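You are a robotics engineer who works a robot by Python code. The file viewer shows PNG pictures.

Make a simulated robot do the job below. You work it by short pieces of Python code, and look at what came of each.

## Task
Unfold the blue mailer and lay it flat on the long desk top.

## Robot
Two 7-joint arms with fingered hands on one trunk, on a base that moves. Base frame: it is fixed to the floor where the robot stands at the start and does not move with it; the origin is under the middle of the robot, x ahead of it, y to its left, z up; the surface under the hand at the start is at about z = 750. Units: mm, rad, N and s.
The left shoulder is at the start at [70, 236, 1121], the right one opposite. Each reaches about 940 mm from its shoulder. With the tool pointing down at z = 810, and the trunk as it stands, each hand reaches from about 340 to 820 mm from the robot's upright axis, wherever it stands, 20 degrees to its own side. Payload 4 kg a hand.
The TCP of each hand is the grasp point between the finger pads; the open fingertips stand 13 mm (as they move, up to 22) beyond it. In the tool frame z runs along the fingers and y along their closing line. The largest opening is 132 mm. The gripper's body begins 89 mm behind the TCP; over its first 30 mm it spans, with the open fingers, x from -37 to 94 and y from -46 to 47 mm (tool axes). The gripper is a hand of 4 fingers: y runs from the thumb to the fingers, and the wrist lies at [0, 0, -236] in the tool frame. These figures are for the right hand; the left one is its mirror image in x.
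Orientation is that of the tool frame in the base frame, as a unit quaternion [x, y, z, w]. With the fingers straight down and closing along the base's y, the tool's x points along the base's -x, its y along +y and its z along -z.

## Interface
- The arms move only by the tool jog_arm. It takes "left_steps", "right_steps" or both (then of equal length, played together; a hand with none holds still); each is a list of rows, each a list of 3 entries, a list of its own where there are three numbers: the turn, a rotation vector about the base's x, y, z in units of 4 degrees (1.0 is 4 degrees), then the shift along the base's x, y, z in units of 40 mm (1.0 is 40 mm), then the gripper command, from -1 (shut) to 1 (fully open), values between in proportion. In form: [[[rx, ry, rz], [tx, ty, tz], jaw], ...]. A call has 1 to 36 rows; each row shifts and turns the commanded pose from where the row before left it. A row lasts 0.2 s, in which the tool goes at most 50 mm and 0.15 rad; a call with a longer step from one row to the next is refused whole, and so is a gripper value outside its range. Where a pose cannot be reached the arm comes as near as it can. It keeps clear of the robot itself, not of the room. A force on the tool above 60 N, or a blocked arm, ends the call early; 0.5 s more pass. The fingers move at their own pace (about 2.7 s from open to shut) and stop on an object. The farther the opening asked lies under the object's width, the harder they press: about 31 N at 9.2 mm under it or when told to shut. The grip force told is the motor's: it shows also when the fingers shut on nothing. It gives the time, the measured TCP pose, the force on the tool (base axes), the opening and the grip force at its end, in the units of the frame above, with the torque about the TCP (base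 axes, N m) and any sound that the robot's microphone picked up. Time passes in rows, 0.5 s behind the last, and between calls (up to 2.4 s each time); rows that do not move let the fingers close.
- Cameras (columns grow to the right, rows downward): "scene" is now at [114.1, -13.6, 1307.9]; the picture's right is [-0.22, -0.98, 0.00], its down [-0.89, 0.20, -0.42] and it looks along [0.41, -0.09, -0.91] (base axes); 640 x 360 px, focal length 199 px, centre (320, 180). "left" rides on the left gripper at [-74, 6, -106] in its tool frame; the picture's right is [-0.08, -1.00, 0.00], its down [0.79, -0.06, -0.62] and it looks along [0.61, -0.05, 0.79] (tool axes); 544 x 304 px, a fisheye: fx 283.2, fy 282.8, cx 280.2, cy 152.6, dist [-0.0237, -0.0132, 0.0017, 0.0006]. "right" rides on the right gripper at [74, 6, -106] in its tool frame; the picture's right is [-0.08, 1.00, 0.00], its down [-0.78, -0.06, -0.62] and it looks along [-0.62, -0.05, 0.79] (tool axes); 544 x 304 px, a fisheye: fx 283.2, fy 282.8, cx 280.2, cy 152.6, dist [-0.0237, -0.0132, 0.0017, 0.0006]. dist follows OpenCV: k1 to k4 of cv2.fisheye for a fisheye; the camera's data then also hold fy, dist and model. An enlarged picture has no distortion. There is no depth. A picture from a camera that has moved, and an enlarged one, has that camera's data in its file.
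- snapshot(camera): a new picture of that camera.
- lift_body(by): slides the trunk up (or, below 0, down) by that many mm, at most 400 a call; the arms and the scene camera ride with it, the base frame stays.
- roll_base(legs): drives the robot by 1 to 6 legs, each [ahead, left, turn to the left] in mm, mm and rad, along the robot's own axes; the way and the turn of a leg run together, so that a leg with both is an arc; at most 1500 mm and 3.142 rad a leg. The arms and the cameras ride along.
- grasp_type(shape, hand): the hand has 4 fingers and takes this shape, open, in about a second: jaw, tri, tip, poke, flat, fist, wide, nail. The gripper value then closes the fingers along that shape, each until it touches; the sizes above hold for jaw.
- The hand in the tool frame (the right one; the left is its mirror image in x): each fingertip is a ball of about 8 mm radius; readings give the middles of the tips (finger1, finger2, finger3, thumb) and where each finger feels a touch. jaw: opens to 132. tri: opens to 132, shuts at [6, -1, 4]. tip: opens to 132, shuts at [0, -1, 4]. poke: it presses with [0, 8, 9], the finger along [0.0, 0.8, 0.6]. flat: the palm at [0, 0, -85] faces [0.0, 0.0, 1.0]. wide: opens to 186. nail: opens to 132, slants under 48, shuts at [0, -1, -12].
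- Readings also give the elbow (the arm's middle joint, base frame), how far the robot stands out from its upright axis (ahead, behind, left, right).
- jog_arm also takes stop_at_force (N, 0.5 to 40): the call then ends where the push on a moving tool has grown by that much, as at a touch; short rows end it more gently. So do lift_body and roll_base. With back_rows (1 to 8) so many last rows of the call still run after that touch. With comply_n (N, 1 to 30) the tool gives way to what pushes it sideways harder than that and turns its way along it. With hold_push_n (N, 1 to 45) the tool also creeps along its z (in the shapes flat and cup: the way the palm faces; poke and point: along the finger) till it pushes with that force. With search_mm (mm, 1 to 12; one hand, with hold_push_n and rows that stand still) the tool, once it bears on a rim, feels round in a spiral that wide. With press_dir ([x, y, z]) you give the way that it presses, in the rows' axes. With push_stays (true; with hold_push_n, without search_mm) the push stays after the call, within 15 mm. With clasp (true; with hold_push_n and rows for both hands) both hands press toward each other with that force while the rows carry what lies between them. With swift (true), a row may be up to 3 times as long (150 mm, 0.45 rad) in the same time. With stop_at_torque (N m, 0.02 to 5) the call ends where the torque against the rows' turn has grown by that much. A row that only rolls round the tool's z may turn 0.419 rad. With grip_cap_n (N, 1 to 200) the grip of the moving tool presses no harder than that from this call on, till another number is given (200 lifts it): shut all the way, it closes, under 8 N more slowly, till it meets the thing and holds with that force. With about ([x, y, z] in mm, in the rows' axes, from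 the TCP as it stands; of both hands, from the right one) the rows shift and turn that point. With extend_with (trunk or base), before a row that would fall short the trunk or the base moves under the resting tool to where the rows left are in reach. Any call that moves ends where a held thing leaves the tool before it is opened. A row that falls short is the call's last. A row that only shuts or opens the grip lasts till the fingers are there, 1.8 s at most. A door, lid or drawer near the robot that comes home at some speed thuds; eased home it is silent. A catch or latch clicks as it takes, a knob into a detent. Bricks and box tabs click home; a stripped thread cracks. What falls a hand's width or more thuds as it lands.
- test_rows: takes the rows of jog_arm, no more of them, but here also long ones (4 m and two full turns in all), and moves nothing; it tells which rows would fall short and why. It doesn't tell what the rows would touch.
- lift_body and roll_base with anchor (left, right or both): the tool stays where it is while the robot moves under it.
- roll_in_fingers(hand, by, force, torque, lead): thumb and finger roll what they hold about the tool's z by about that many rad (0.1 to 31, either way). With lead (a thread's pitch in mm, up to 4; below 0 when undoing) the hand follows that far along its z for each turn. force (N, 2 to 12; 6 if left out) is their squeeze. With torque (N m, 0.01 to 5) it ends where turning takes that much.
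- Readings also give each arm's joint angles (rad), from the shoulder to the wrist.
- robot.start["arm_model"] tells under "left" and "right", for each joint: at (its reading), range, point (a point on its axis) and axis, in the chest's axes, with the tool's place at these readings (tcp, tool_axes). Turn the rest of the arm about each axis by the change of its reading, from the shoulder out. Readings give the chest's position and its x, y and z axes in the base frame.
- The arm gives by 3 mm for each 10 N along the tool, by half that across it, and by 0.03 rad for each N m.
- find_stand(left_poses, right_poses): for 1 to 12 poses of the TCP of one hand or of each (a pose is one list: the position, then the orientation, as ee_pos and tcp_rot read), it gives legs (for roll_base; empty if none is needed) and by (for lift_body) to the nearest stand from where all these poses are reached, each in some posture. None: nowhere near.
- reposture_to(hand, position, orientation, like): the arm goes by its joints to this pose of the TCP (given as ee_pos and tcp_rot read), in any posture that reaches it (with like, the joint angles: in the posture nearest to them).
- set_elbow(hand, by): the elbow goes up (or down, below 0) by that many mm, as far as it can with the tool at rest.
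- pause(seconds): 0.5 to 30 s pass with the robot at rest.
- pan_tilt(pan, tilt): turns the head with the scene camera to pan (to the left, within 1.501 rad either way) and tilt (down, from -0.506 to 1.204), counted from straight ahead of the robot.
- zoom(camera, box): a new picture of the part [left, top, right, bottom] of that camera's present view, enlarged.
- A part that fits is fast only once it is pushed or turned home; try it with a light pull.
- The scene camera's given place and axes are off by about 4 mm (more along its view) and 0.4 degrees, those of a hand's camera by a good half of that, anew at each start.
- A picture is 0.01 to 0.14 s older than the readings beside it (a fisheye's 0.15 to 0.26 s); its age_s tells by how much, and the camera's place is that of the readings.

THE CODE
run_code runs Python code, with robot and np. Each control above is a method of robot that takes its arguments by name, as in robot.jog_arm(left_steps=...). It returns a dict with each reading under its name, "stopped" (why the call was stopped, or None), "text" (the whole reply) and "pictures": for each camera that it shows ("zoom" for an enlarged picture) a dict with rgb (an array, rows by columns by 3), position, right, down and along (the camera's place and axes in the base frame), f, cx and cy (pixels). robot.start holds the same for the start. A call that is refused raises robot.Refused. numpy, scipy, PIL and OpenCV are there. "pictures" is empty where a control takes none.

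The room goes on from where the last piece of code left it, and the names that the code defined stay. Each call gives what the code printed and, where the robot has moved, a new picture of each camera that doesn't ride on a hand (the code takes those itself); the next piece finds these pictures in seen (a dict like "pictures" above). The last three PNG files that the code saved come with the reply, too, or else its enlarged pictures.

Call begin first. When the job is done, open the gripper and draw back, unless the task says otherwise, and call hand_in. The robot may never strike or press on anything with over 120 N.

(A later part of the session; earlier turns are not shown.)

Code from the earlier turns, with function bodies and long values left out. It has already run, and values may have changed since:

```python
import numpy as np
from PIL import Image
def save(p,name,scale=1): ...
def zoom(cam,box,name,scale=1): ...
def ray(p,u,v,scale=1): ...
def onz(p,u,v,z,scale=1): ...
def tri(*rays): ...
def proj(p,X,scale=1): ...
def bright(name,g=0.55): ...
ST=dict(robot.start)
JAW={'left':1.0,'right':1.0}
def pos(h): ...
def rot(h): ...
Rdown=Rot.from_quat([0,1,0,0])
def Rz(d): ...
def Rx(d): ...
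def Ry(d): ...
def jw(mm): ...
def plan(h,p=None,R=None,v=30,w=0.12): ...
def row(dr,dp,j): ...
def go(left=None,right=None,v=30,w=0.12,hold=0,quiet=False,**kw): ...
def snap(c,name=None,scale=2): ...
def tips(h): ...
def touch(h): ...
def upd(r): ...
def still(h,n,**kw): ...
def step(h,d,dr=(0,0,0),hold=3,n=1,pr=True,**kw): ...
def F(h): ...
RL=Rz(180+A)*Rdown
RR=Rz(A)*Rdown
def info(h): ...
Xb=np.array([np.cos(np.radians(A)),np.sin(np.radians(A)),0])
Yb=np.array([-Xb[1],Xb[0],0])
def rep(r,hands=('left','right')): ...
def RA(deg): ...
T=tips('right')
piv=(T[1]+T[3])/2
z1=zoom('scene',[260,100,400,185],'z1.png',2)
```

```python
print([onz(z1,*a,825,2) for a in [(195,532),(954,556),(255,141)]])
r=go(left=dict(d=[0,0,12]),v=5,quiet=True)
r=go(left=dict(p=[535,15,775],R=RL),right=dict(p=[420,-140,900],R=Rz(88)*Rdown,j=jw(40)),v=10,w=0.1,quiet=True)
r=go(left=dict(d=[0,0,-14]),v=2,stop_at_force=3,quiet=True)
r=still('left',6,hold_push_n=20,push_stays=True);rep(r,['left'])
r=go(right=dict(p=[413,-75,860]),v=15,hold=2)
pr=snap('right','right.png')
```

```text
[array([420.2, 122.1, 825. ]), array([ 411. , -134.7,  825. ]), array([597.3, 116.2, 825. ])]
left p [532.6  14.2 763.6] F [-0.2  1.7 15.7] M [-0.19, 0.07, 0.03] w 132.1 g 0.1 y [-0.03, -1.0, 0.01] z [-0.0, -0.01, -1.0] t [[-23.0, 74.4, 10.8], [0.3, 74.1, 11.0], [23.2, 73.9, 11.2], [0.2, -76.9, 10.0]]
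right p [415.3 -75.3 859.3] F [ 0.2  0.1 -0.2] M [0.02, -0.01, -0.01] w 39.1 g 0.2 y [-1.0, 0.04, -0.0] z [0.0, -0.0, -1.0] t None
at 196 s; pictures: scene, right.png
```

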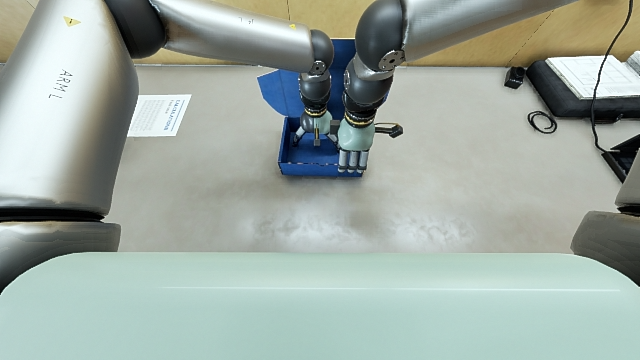

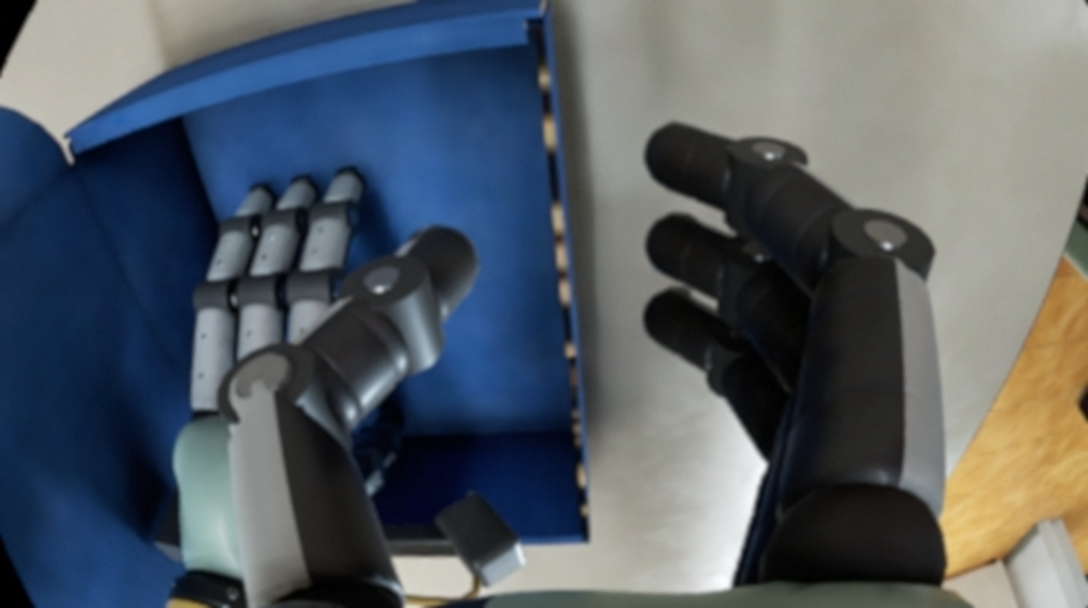

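```python
r=go(right=dict(p=[403,-70,850]),v=15,quiet=True)
r=go(right=dict(p=[403,-70,818]),v=10,hold=2)
z0=zoom('scene',[260,100,400,185],'z0.png',2)
for i in range(16):
    r=step('right',[-2,0,0],hold=2)
    if abs(F('right')[0])>10: break
z1=zoom('scene',[260,100,400,185],'z1.png',2)
pr=snap('right','right.png')
```

```text
right p [404.  -69.7 816. ] F [0.2 0.1 0.2] M [0.0, 0.0, 0.01] w 39.1 g 0.1 y [-1.0, 0.04, -0.0] z [0.0, -0.0, -1.0] t None
[400.4 -70.7 814.5] F [-0.  -0.2 -0. ] other [-1.2  2.6 19.3] t None  []
[398.7 -70.8 815.8] F [-0.2  0.1  0.2] other [-0.3  1.9 19.6] t None  []
[395.9 -70.1 816.1] F [ 1.1 -0.2 -0. ] other [-0.9  1.  19.6] t [None, None, None, [0.4, -22.6, 4.1]]  []
[393.8 -70.2 817.5] F [ 2.1 -0.3 -0.8] other [-0.8  1.7 19.9] t [None, None, None, [-0.1, -21.5, 4.3]]  []
[393.5 -70.1 816.9] F [ 1.7 -0.1 -0.6] other [-1.1  1.4 20.1] t [None, None, None, [0.2, -21.2, 4.5]]  []
[391.8 -70.1 817.3] F [1.7 0.1 0.5] other [-0.5  1.5 20.1] t [None, None, None, [0.7, -21.9, 3.8]]  []
[389.  -70.4 818.3] F [ 3.3  0.8 -0.5] other [-0.9  1.5 20.5] t [None, None, None, [0.2, -22.9, 5.2]]  []
[388.3 -71.2 817.7] F [6.4 0.4 0.1] other [-1.4  1.2 20.7] t [None, None, None, [-0.4, -23.6, 3.8]]  []
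[387.  -72.1 818.3] F [8.4 0.3 0. ] other [-2.8  1.1 20.7] t [None, None, None, [1.1, -23.7, 3.7]]  []
[386.9 -70.5 817.8] F [10.1  0.4  0.7] other [-4.2  0.6 20.7] t [None, None, None, [0.5, -21.6, 3.9]]  []
at 207 s; pictures: scene, z0.png, z1.png, right.png
```

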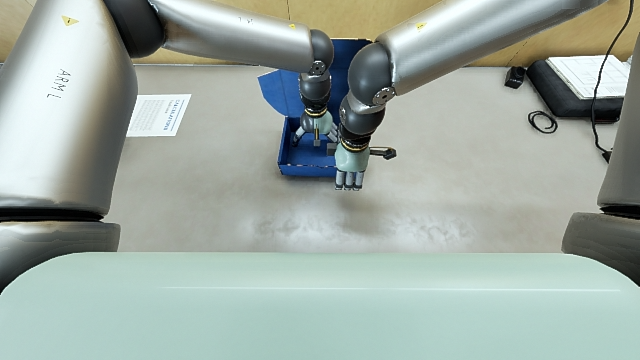

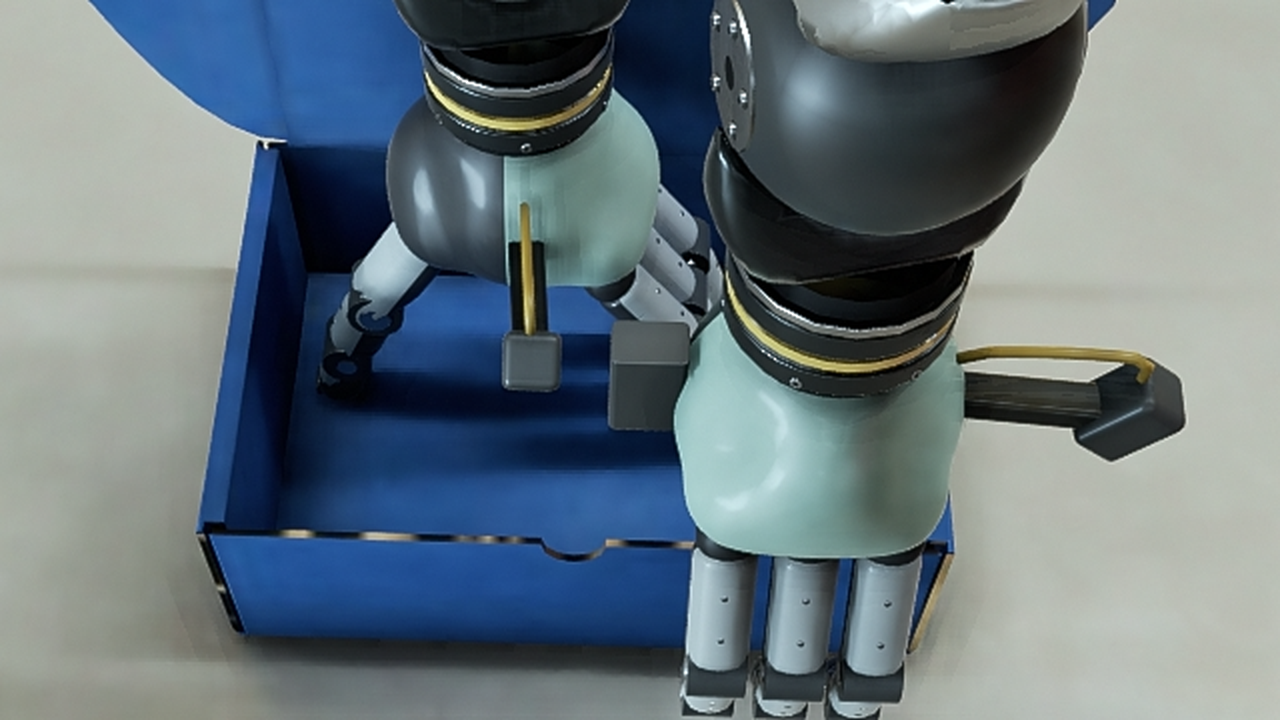

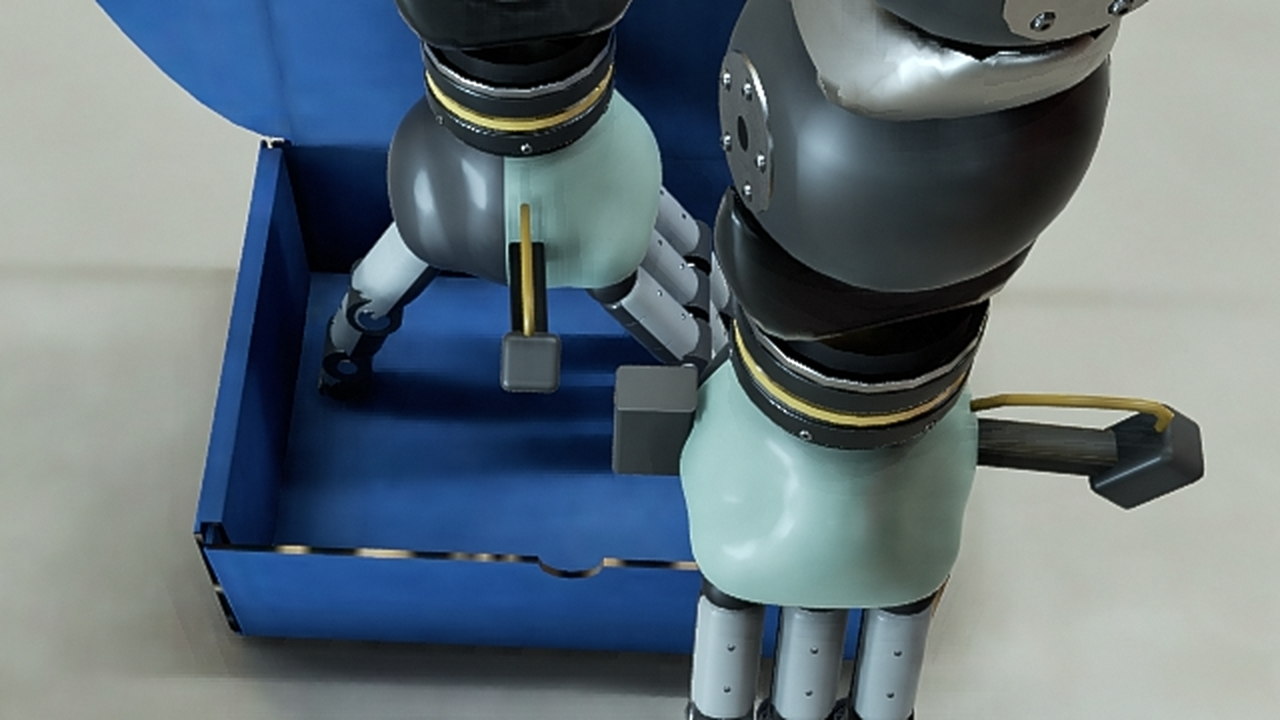

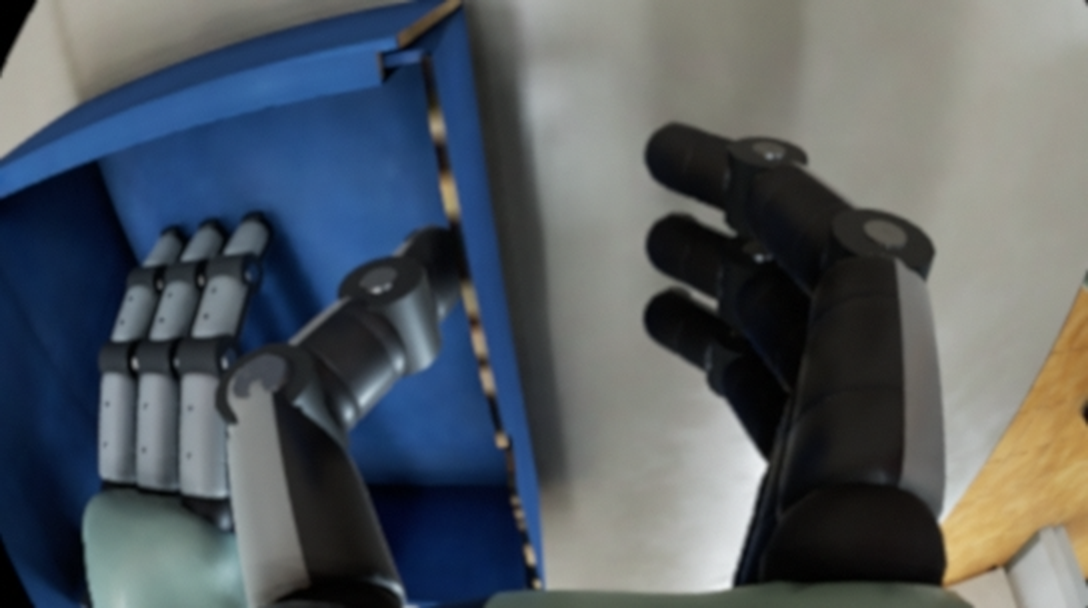

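```python
z0=zoom('scene',[265,135,315,180],'z0.png',2)
for i in range(5):
    r=step('right',[-2,0,0],hold=2)
    if abs(F('right')[0])>15: break
z1=zoom('scene',[265,135,315,180],'z1.png',2)
z2=zoom('right',[160,0,250,90],'z2.png',2)
```

```text
[385.8 -71.5 817.1] F [11.5  0.8  0.1] other [-5.3  0.8 21.4] t [None, None, None, [0.1, -23.3, 4.1]]  []
[383.5 -70.8 817.7] F [11.9  1.   0.6] other [-6.  -0.7 20.5] t [None, None, None, [0.7, -23.3, 3.9]]  []
[382.6 -69.1 819.8] F [12.5  1.   0.9] other [-6.3 -1.  20.6] t [None, None, None, [-0.3, -24.1, 3.5]]  []
[380.1 -70.4 817.9] F [12.6  2.1  0.1] other [-7.  -1.4 20.1] t [None, None, None, [0.3, -22.7, 4.5]]  []
[377.  -70.4 817.9] F [13.2  2.1 -0.1] other [-7.3 -1.9 20.6] t [None, None, None, [0.4, -22.6, 3.8]]  []
at 212 s; pictures: scene, z0.png, z1.png, z2.png
```

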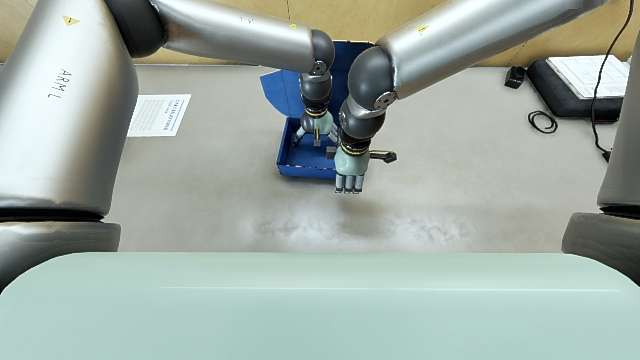

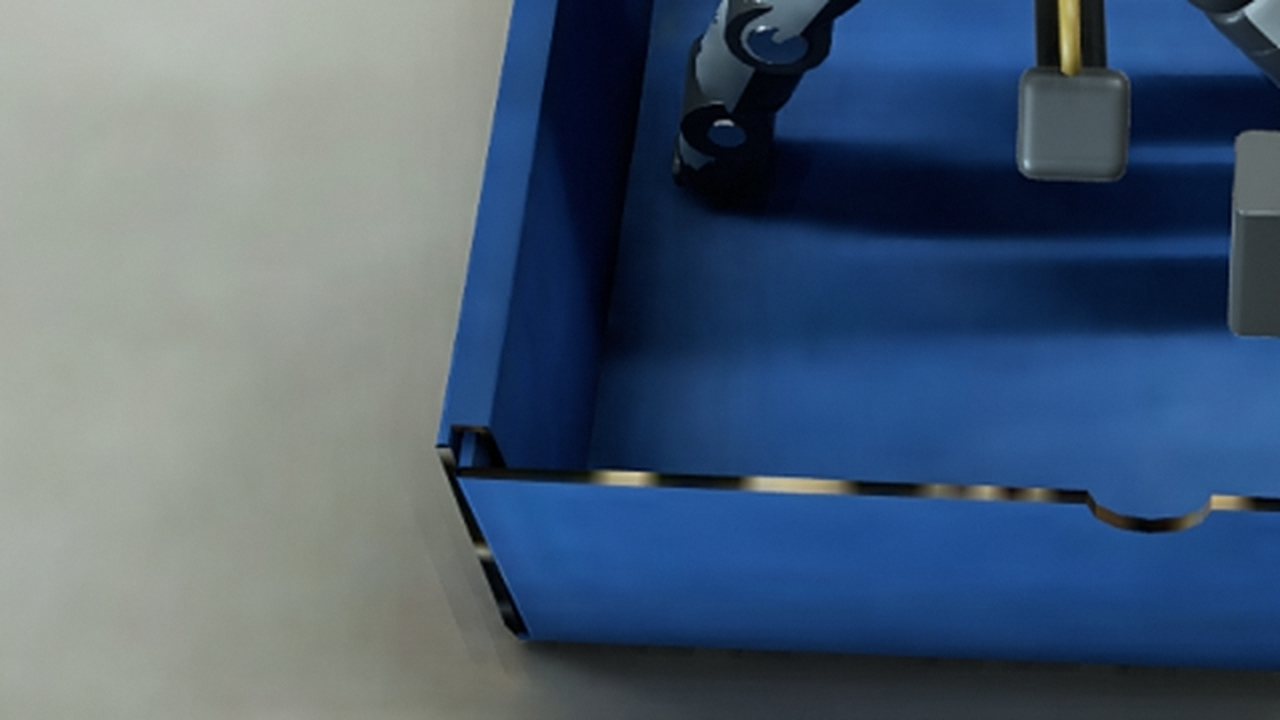

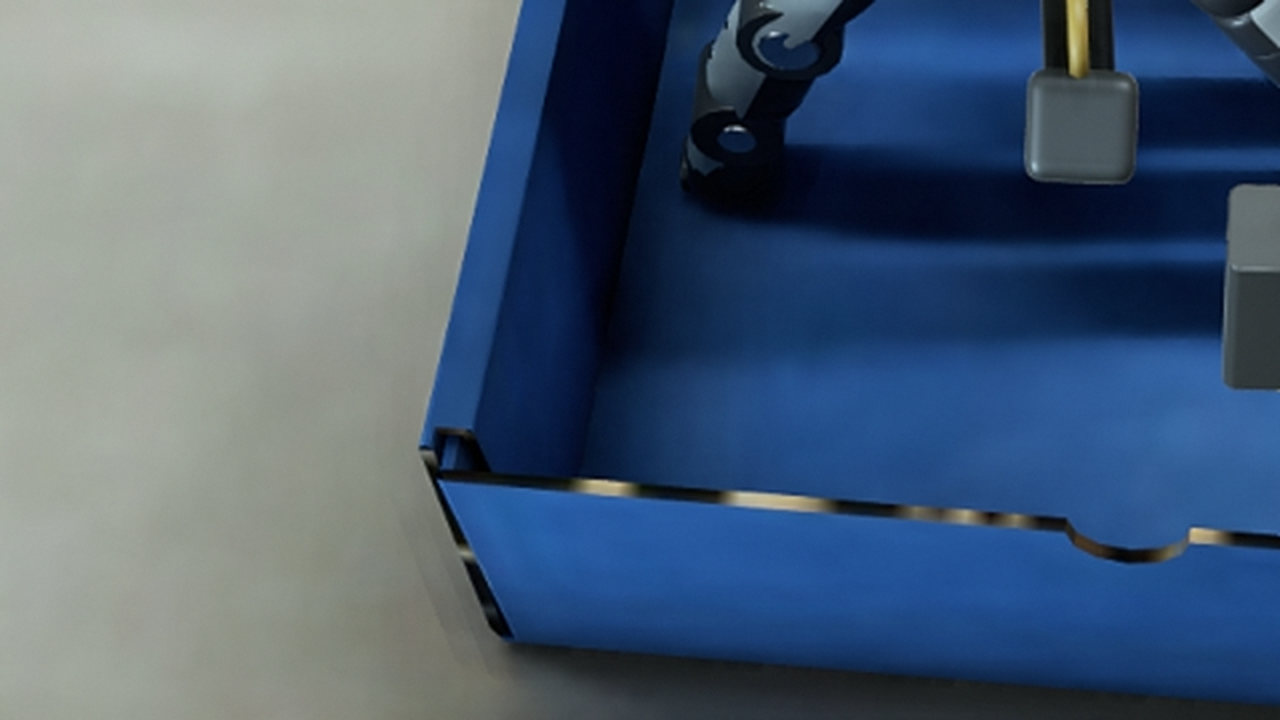

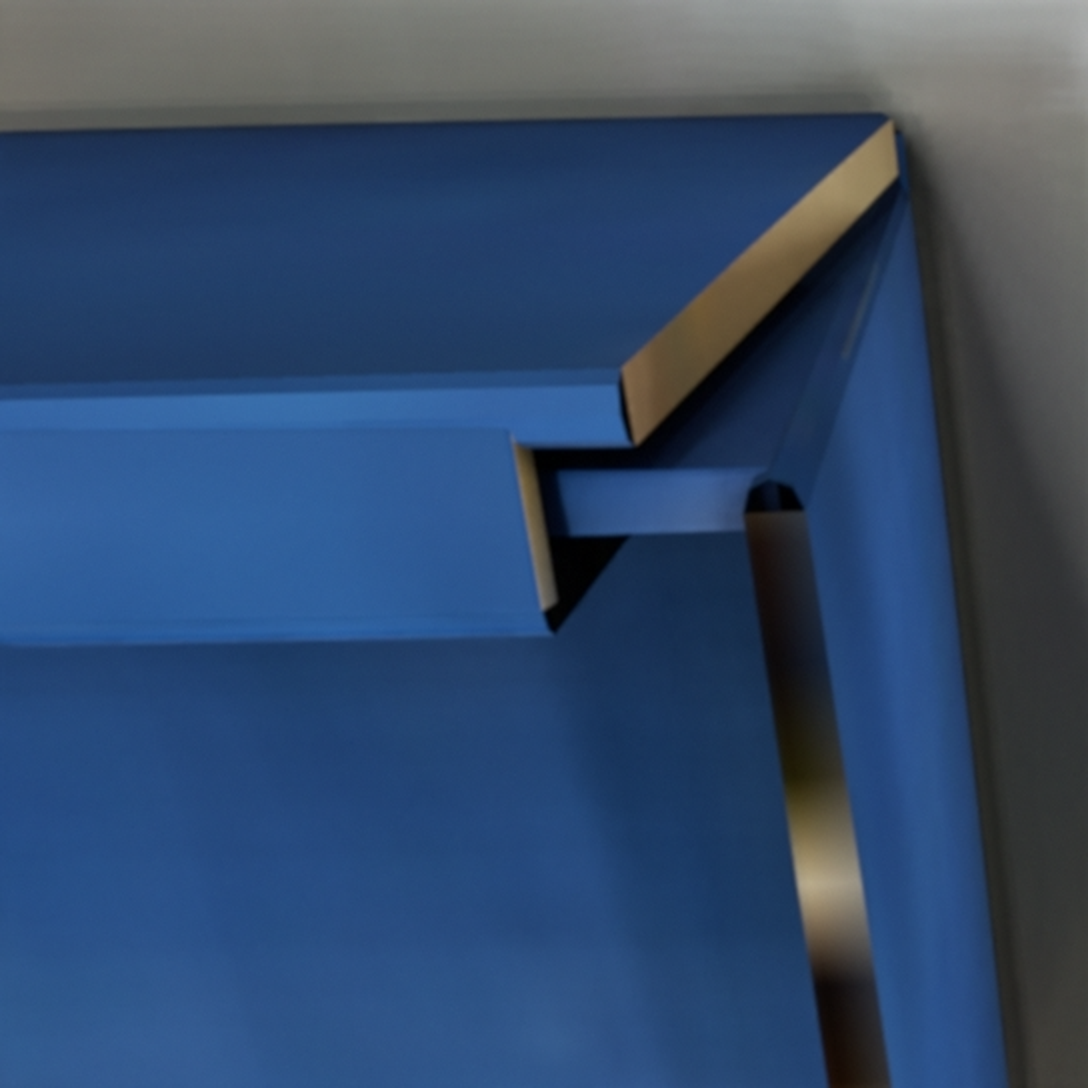

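```python
print([onz(z2,*a,825,2) for a in [(622,380),(636,445),(510,430),(552,635)]],[onz(z2,*a,822,2) for a in [(745,512),(804,512),(700,470),(700,535)]])
r=go(right=dict(d=[16,0,0]),v=4,hold=2)
z2=zoom('right',[200,0,320,120],'z2.png',2)
r=go(right=dict(d=[0,0,70]),left=dict(d=[0,0,20]),v=15,quiet=True)
r=go(right=dict(p=[420,-300,950],R=RR),left=dict(p=[480,20,900]),v=20,quiet=True)
r=go(left=dict(p=[480,280,950]),v=25,quiet=True)
z1=zoom('scene',[260,100,400,185],'z1.png',2)
z3=zoom('scene',[0,85,160,195],'z3.png',2)
```

```text
[array([ 397.8, -125.6,  825. ]), array([ 397.9, -123.5,  825. ]), array([ 402.4, -124.5,  825. ]), array([ 403.1, -117.2,  825. ])] [array([ 395.3, -120.1,  822. ]), array([ 393.1, -119.9,  822. ]), array([ 396.6, -121.8,  822. ]), array([ 397.3, -119.5,  822. ])]
right p [389.2 -70.7 817. ] F [ 0.5 -0.1 -0.2] M [-0.01, -0.02, 0.01] w 38.2 g 0.2 y [-1.0, 0.03, -0.0] z [0.0, -0.0, -1.0] t None
at 222 s; pictures: scene, z2.png, z1.png, z3.png
```

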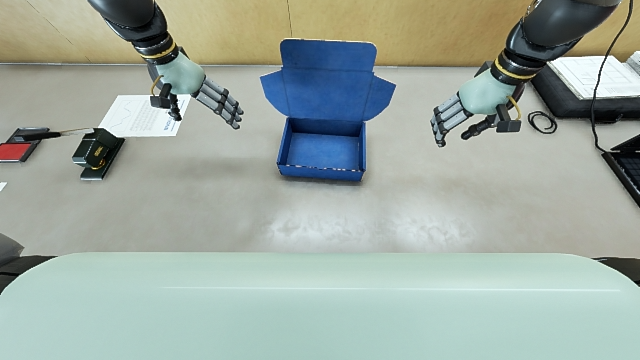

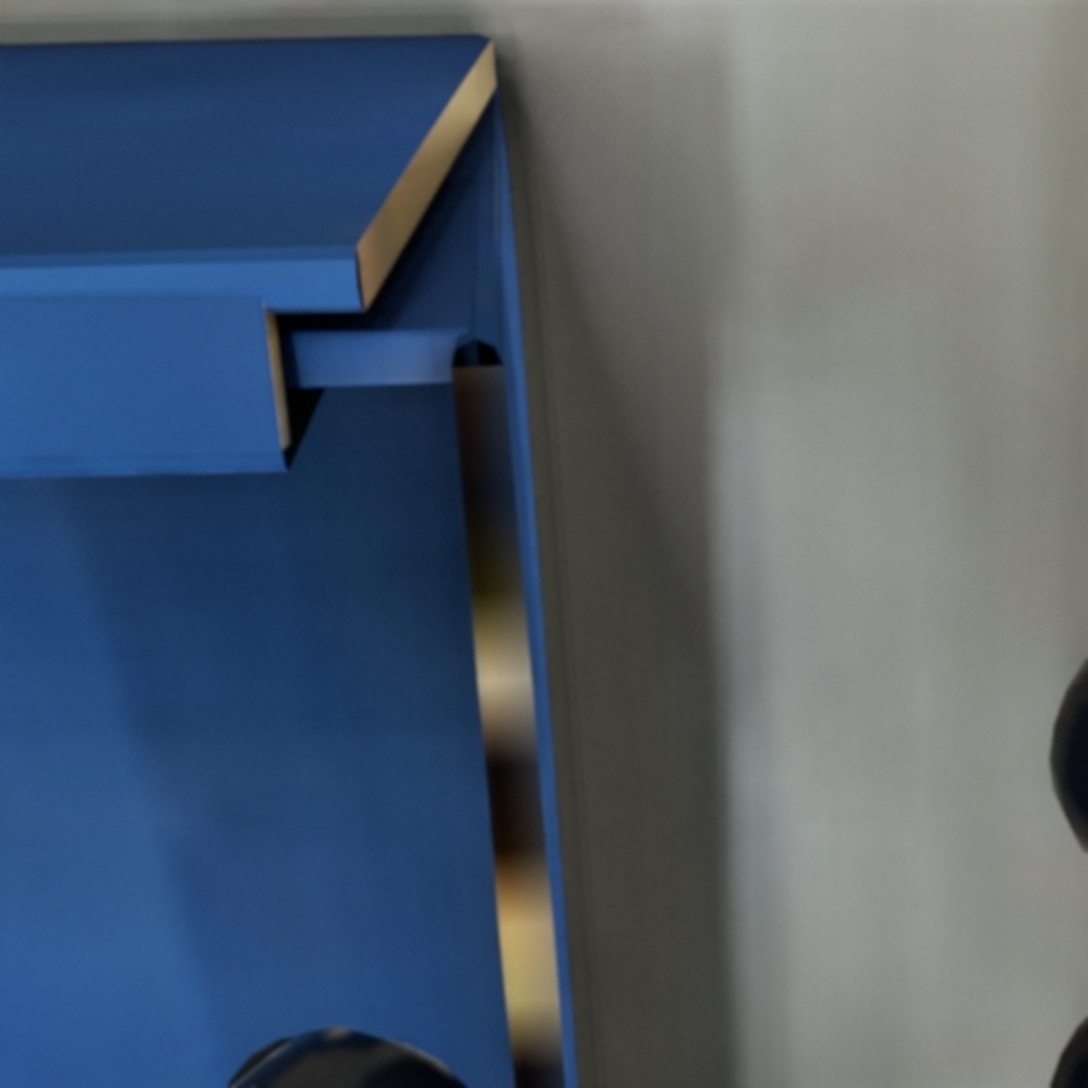

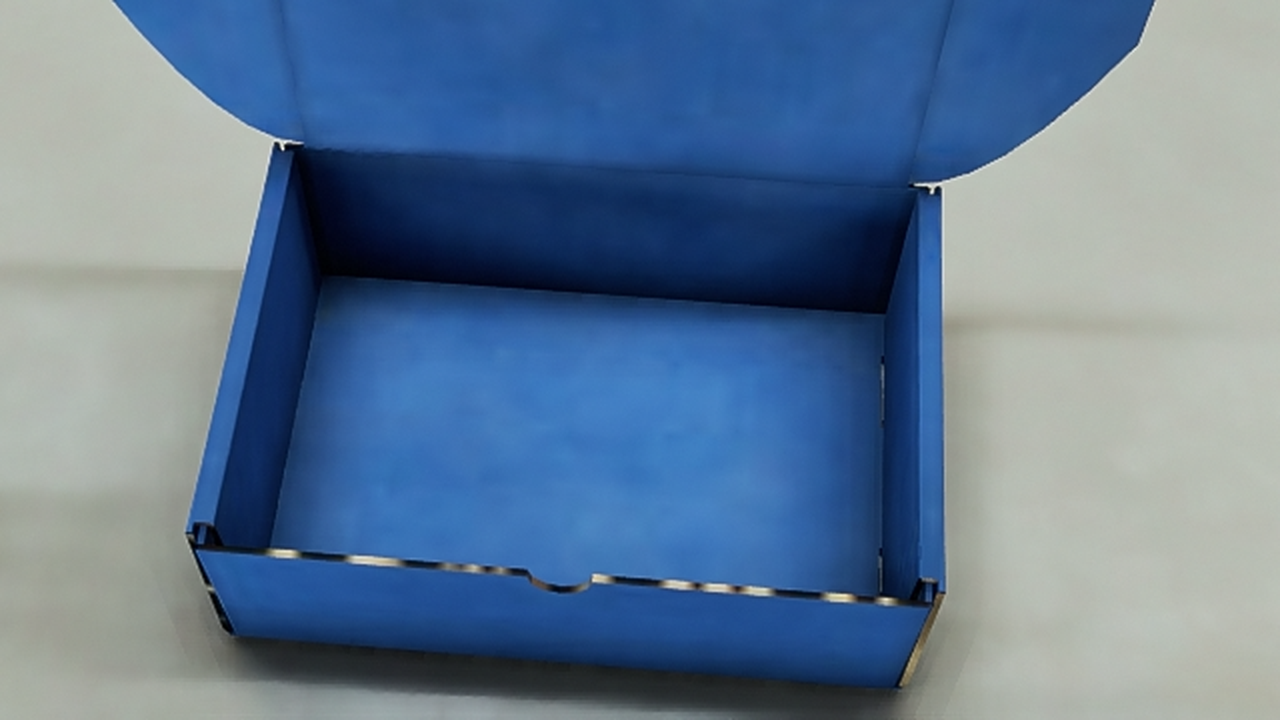

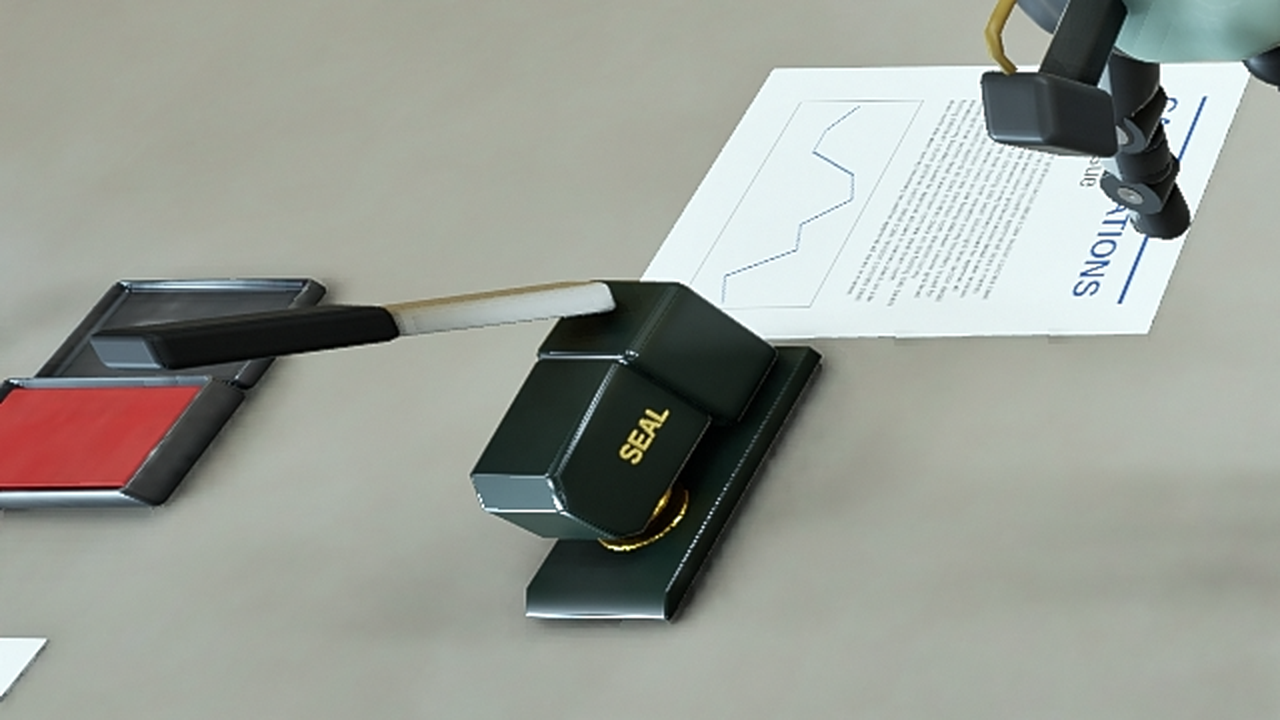

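```python
def boxpose(z,NL,NR,FL,FR,s=2):
    P=[onz(z,*a,825,s) for a in (NL,NR,FL,FR)]
    c=np.mean(P,0); y=(P[0]-P[1]+P[2]-P[3]); a=np.degrees(np.arctan2(-y[0],y[1]))
    print(P,c,a); return c,a
C,A=boxpose(z1,(187,533),(944,594),(273,146),(942,189))
def setA(a):
    global A,Xb,Yb,RL,RR
    A=a; Xb=np.array([np.cos(np.radians(A)),np.sin(np.radians(A)),0]);Yb=np.array([-Xb[1],Xb[0],0]); RL=Rz(180+A)*Rdown; RR=Rz(A)*Rdown
setA(A)
def B(x,y,z): 
    p=C+Xb*x+Yb*y; p[2]=z; return p
r=go(left=dict(p=B(-3,0,900),R=RL),v=25,quiet=True)
r=go(left=dict(p=B(-3,0,772)),v=15,quiet=True)
r=go(left=dict(d=[0,0,-12]),v=2,stop_at_force=3,quiet=True)
r=still('left',10,hold_push_n=38,push_stays=True);rep(r,['left'])
r=go(right=dict(p=B(-3,-123,865),R=RA(10)*RR,j=jw(36)),v=20,hold=2)
pr=snap('right','right.png')
```

```text
[array([419.9, 126.1, 825. ]), array([ 396.4, -129.2,  825. ]), array([595.3, 110.3, 825. ]), array([ 574. , -146.5,  825. ])] [496.4  -9.8 825. ] -4.99929825486486
left p [495.2  -9.6 763.7] F [-3.3  4.1 32.3] M [-0.22, 0.09, -0.03] w 132.1 g 0.0 y [-0.08, -1.0, 0.01] z [0.01, -0.01, -1.0] t [[-24.9, 76.3, 10.7], [-0.5, 77.1, 10.7], [22.7, 75.8, 11.2], [-1.5, -79.1, 10.2]]
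right p [ 483.9 -134.9  867.1] F [-0.1  0.4 -0. ] M [-0.05, -0.03, 0.01] w 37.7 g 0.0 y [0.08, 0.98, 0.18] z [0.02, 0.17, -0.98] t None
at 235 s; pictures: scene, right.png
```

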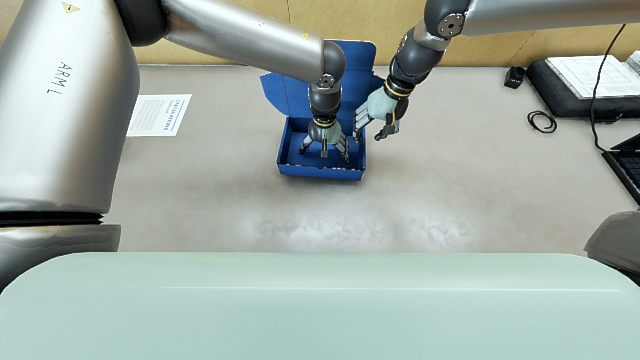

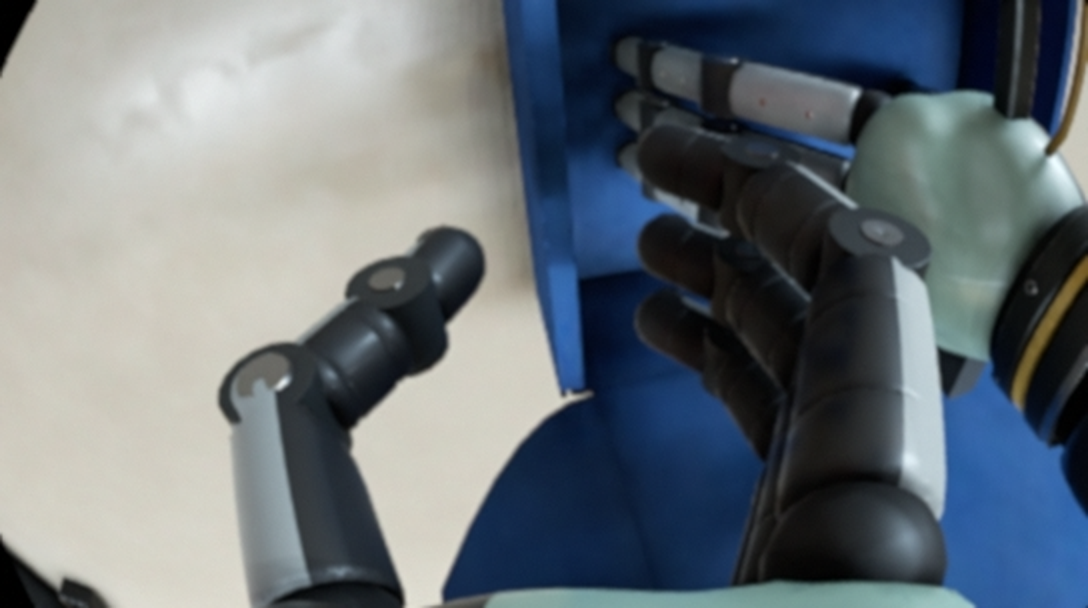

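```python
tgt=B(-3,-122,824)
r=go(right=dict(p=tgt+[0,0,6]),v=12,hold=2,quiet=True)
r=go(right=dict(p=tgt),v=3,hold=2)
r=go(right=dict(j=-1),hold=4)
info('right')
ZB=[335,130,385,185]
z0=zoom('scene',ZB,'z0.png',2)
```

```text
right p [ 482.5 -131.7  824.5] F [ 0.1 -0.2  0.1] M [-0.04, 0.02, -0.03] w 37.7 g 0.1 y [0.08, 0.98, 0.18] z [0.02, 0.17, -0.98] t None
right p [ 482.5 -130.7  823. ] F [ 0.2 -0.4  0.1] M [-0.06, 0.02, 0.0] w 7.3 g 31.4 y [0.08, 0.98, 0.17] z [0.02, 0.17, -0.98] t [[23.1, 8.1, 3.9], [0.1, 7.5, 4.4], [-21.7, 7.5, 4.2], [0.0, -2.2, 4.4]]
  M [-0.06, 0.02, 0.0] w 7.3 g 31.4 tips [[484.0, -115.9, 820.0], [481.2, -137.6, 820.4]]
at 242 s; pictures: scene, z0.png
```

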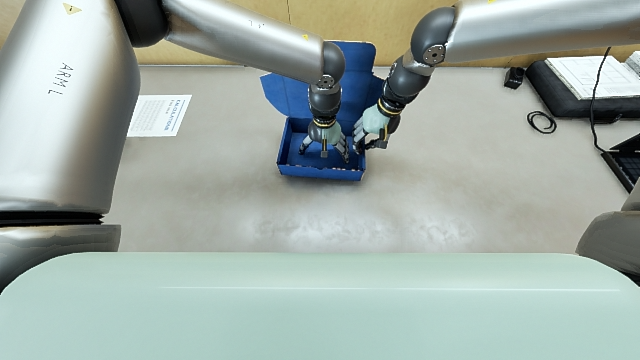

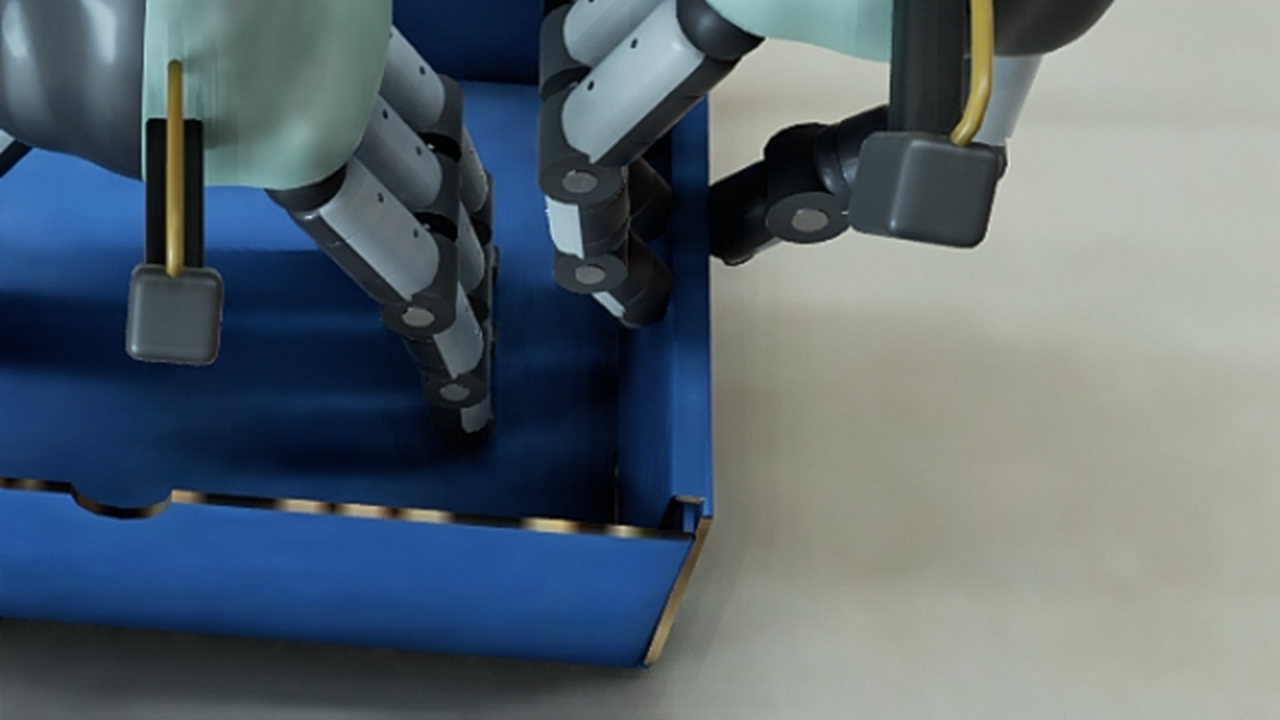

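```python
def crop():
    z=robot.zoom(camera='scene',box=[345,150,375,185])['pictures']['zoom']['rgb']
    im=(255*(z/255.)**0.6).astype(np.uint8)
    return im[:,170:470]
def montage(L,name,cols=4):
    L=list(L)
    while len(L)%cols: L.append(np.zeros_like(L[0]))
    Image.fromarray(np.vstack([np.hstack(L[i:i+cols]) for i in range(0,len(L),cols)])).save(name)
L=[crop()]
for i in range(11):
    T=tips('right'); piv=(T[1]+T[3])/2
    dz=2.0 if F('right')[2]>-22 else 0.3
    r=step('right',Yb*-0.4+[0,0,dz],dr=Xb*2,hold=2,about=(piv-pos('right')).tolist()); info('right'); print('  L',pos('left'))
    L.append(crop())
    if r['stopped'] or (i>3 and F('right')[2]>-5) or abs(ST['right_moment'][0])>1.0: break
montage(L,'m.png')
```

```text
[ 482.5 -130.7  823.1] F [ 1.1 -2.7 -2.9] other [-4.3  5.2 39.7] t [[22.8, 8.6, 3.0], [0.0, 7.9, 3.3], [-22.7, 7.9, 4.7], [1.0, -2.3, 4.2]]  []
  M [-0.12, -0.06, 0.0] w 7.3 g 31.1 tips [[484.0, -115.8, 820.6], [481.9, -137.8, 819.1]]
  L [497.  -10.1 763.1]
[ 482.7 -131.2  823.4] F [-0.3 -1.5 -8.2] other [-5.4  5.9 40.3] t [[23.2, 8.4, 3.2], [-0.4, 7.8, 3.1], [-23.6, 8.4, 4.0], [-0.2, -1.8, 4.7]]  []
  M [-0.15, 0.01, 0.0] w 7.0 g 30.6 tips [[484.2, -116.3, 821.4], [482.1, -138.2, 819.1]]
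  L [497.1 -10.1 762.9]
[ 483.5 -132.6  824.5] F [ -0.   -1.8 -12.9] other [-4.7  5.4 39.1] t [[23.3, 8.8, 4.3], [-0.3, 8.1, 4.1], [-23.0, 7.9, 3.9], [0.0, -2.3, 4.6]]  []
  M [-0.21, 0.01, -0.01] w 6.5 g 31.3 tips [[485.0, -117.6, 823.0], [482.9, -139.4, 820.0]]
  L [495.9  -9.8 763.9]
[ 483.2 -130.8  825.1] F [  0.6  -1.4 -16.9] other [-3.8  5.4 40.2] t [[22.9, 7.7, 2.8], [0.2, 7.7, 4.9], [-23.3, 7.4, 4.5], [0.2, -2.3, 4.7]]  []
  M [-0.23, 0.02, 0.03] w 6.2 g 30.6 tips [[484.7, -115.8, 824.1], [482.6, -137.5, 820.4]]
  L [496.9  -9.7 764.5]
[ 484.8 -130.9  838.5] F [ -0.1  -1.3 -10.3] other [-0.8  4.3 38.2] t [None, None, None, [2.8, -0.1, 11.0]] stopped in row 3 (right hand): the held thing left the tool; the commanded pose is now the measured one []
  M [0.03, 0.0, -0.02] w 0.0 g 0.0 tips [[485.8, -116.8, 837.6], [484.8, -131.6, 837.4]]
  L [497.3  -9.5 764.1]
at 247 s; pictures: scene, m.png
```

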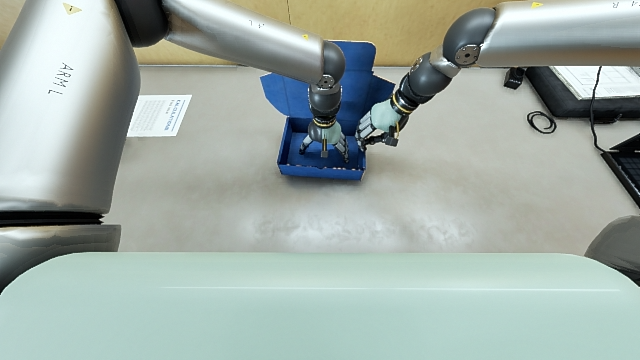

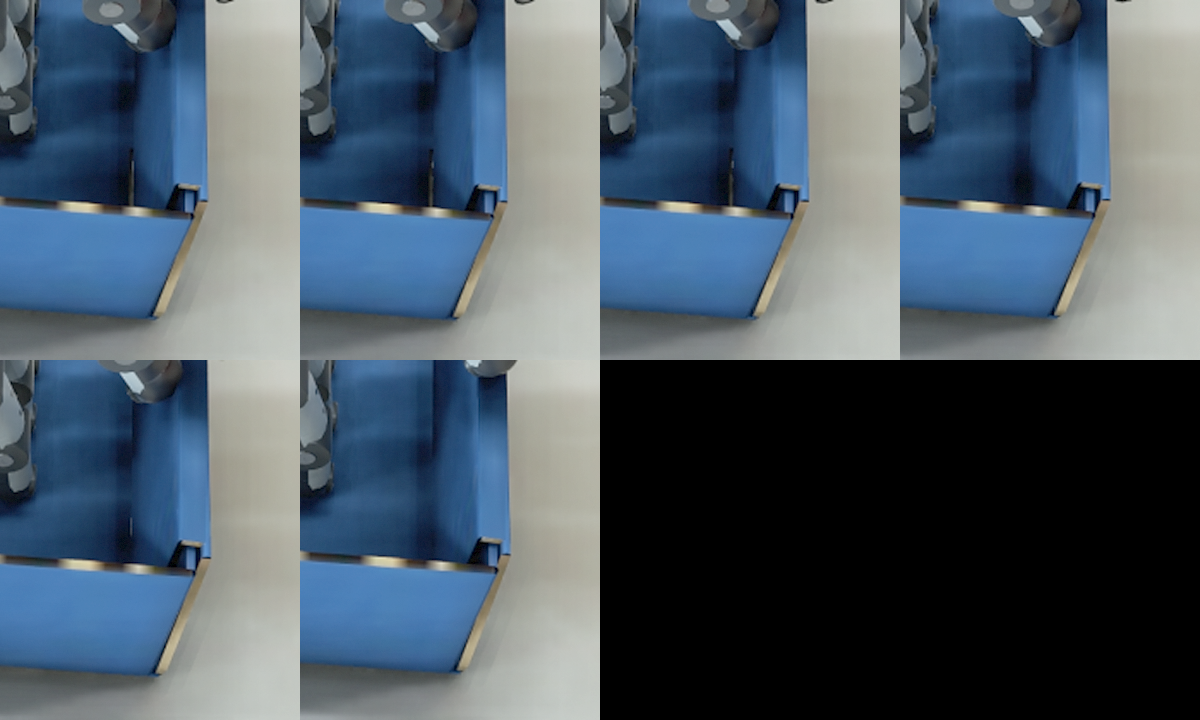

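```python
print(r['text'][:1500])
r=go(right=dict(d=[0,0,20],j=jw(36)),v=10,hold=2)
z1=zoom('scene',[345,155,375,185],'z1.png',2)
r=go(right=dict(p=B(-95,-123,850),R=Rz(A)*Rdown),v=15,hold=2)
pr=snap('right','right.png')
print(proj(pr,B(-85,-123,825)))
```

```text
clock: 247.0
left_ee_pos: [497.3, -9.5, 764.1]
left_tcp_rot: [0.999, -0.04, 0.005, 0.003]
left_contact_force: [-0.2, 4.5, 37.7]
left_mean force: [-0.85, 4.29, 38.18]
left_still pressing with: 38
left_moment: [-0.18, 0.17, 0.07]
left_gripper_width: 131.1
left_gripper_force: 0.1
left_shape: jaw
left_fingertips: [[-22.5, 72.7, 4.8], [0.3, 73.9, 5.1], [23.0, 72.7, 6.1], [-0.4, -74.7, 3.4]]
left_touch: [[-25.0, 77.4, 11.1], [0.0, 73.6, 12.2], [22.4, 75.7, 13.1], [-2.7, -77.8, 10.6]]
left_joint angles: [1.845, 0.073, -2.1, 1.641, -1.04, 0.229, 1.478]
left_elbow: [410.1, 235.5, 1204.9]
right_ee_pos: [484.8, -130.9, 838.5]
right_tcp_rot: [0.042, 0.983, 0.177, 0.012]
right_contact_force: [-0.5, -0.3, 3.8]
right_mean force: [-0.08, -1.32, -10.32]
right_moment: [0.03, 0.0, -0.02]
right_gripper_width: 0.0
right_gripper_force: 0.0
right_shape: jaw
right_fingertips: [[22.2, 5.1, 5.7], [0.2, 12.9, 5.8], [-22.9, 5.1, 4.8], [0.0, -1.0, 0.8]]
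right_touch: [-, -, -, [2.8, -0.1, 11.0]]
right_joint angles: [1.991, 0.789, -2.107, 2.044, -0.885, 0.236, 1.356]
right_elbow: [316.4, -464.5, 1221.4]
right joints allow a turn about the tool's z of: [1.745, -4.363]
trunk travel left (down, up): [-606.0, 334.0]
robot x, y, heading: [-0.4, 0.9, -0.002]
stands out: [538.0, 288.0, 309.0, 543.0]
chest position: [1.1, 0.3, 1125.9]
chest axes: [[1.0, 0.0001, 0.0], [-0.0001, 1.0, 0.0003], [0.0, -0.0003, 1.0]]
head pan, tilt: [0.002, 1.101]
stopped in row 3 (right hand): the held thing left the tool; the commande
right p [ 483.7 -131.9  855.1] F [ 0.  -0.1  0. ] M [0.03, 0.02, 0.02] w 34.7 g 0.1 y [0.08, 0.94, 0.34] z [0.04, 0.34, -0.94] t None
right p [ 391.9 -124.1  851.9] F [-0.1 -0.4  0.3] M [-0.05, -0.01, 0.02] w 34.8 g 0.0 y [0.09, 1.0, 0.0] z [0.0, 0.0, -1.0] t None
[280.4 121.7]
at 251 s; pictures: scene, z1.png, right.png
```

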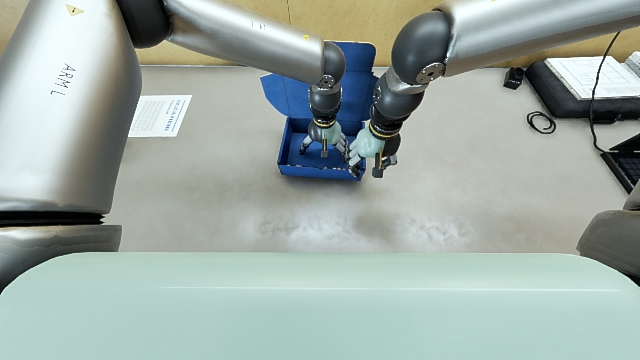

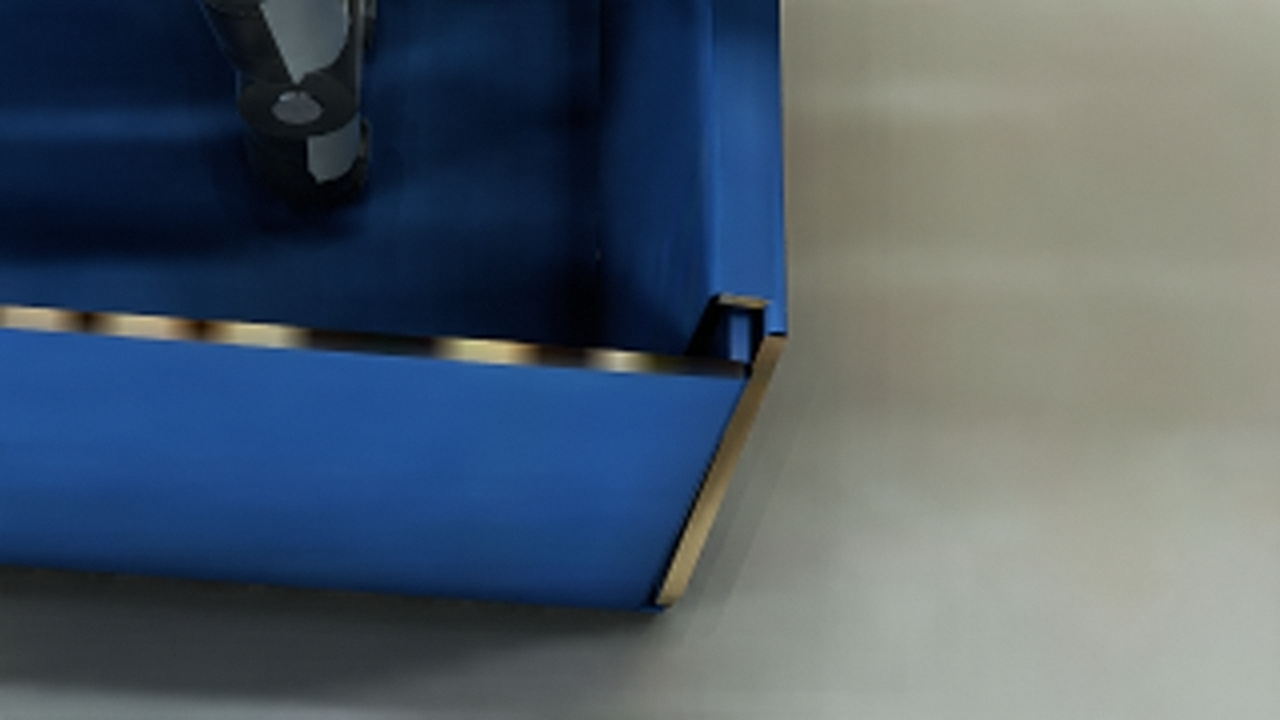

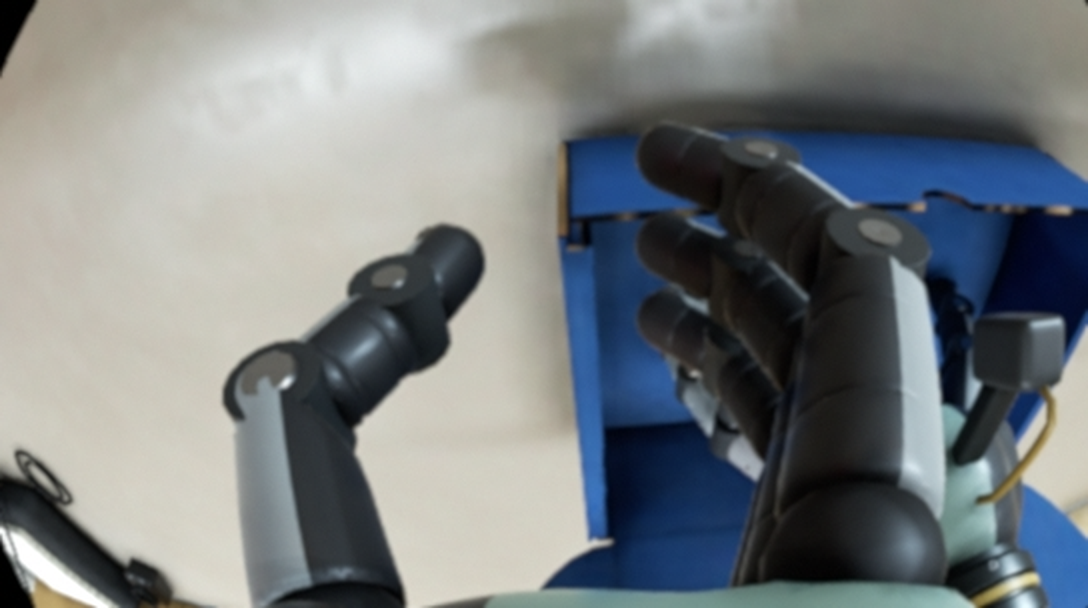

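```python
r=go(left=dict(d=[0,0,25]),v=8,quiet=True)
r=go(left=dict(p=B(0,20,900)),v=20,quiet=True)
# tilt right hand so the camera looks more horizontally (+x)
Rt=Rz(A)*Ry(-30)*Rdown
tgt=B(-125,-128,835)
t=robot.test_rows(right_steps=[row((Rt*rot('right').inv()).as_rotvec(),tgt-pos('right'),JAW['right'])])
print(t['text'][:600])
```

```text
right hand would fall short: row 1 (row 1: joint 4, 5 at its end (1 is at the shoulder); short by 19.0 mm and 0.244 rad; the last pose is in reach with the trunk moved by 100.0 mm; with extend_with the robot looks for a place from which the rows are in reach)
right fingertips at the last pose, as now bent (base frame): [[345.0, -100.0, 820.0], [364.0, -102.0, 831.0], [384.0, -103.0, 843.0], [359.0, -156.0, 832.0]]
at 255 s; pictures: scene
```

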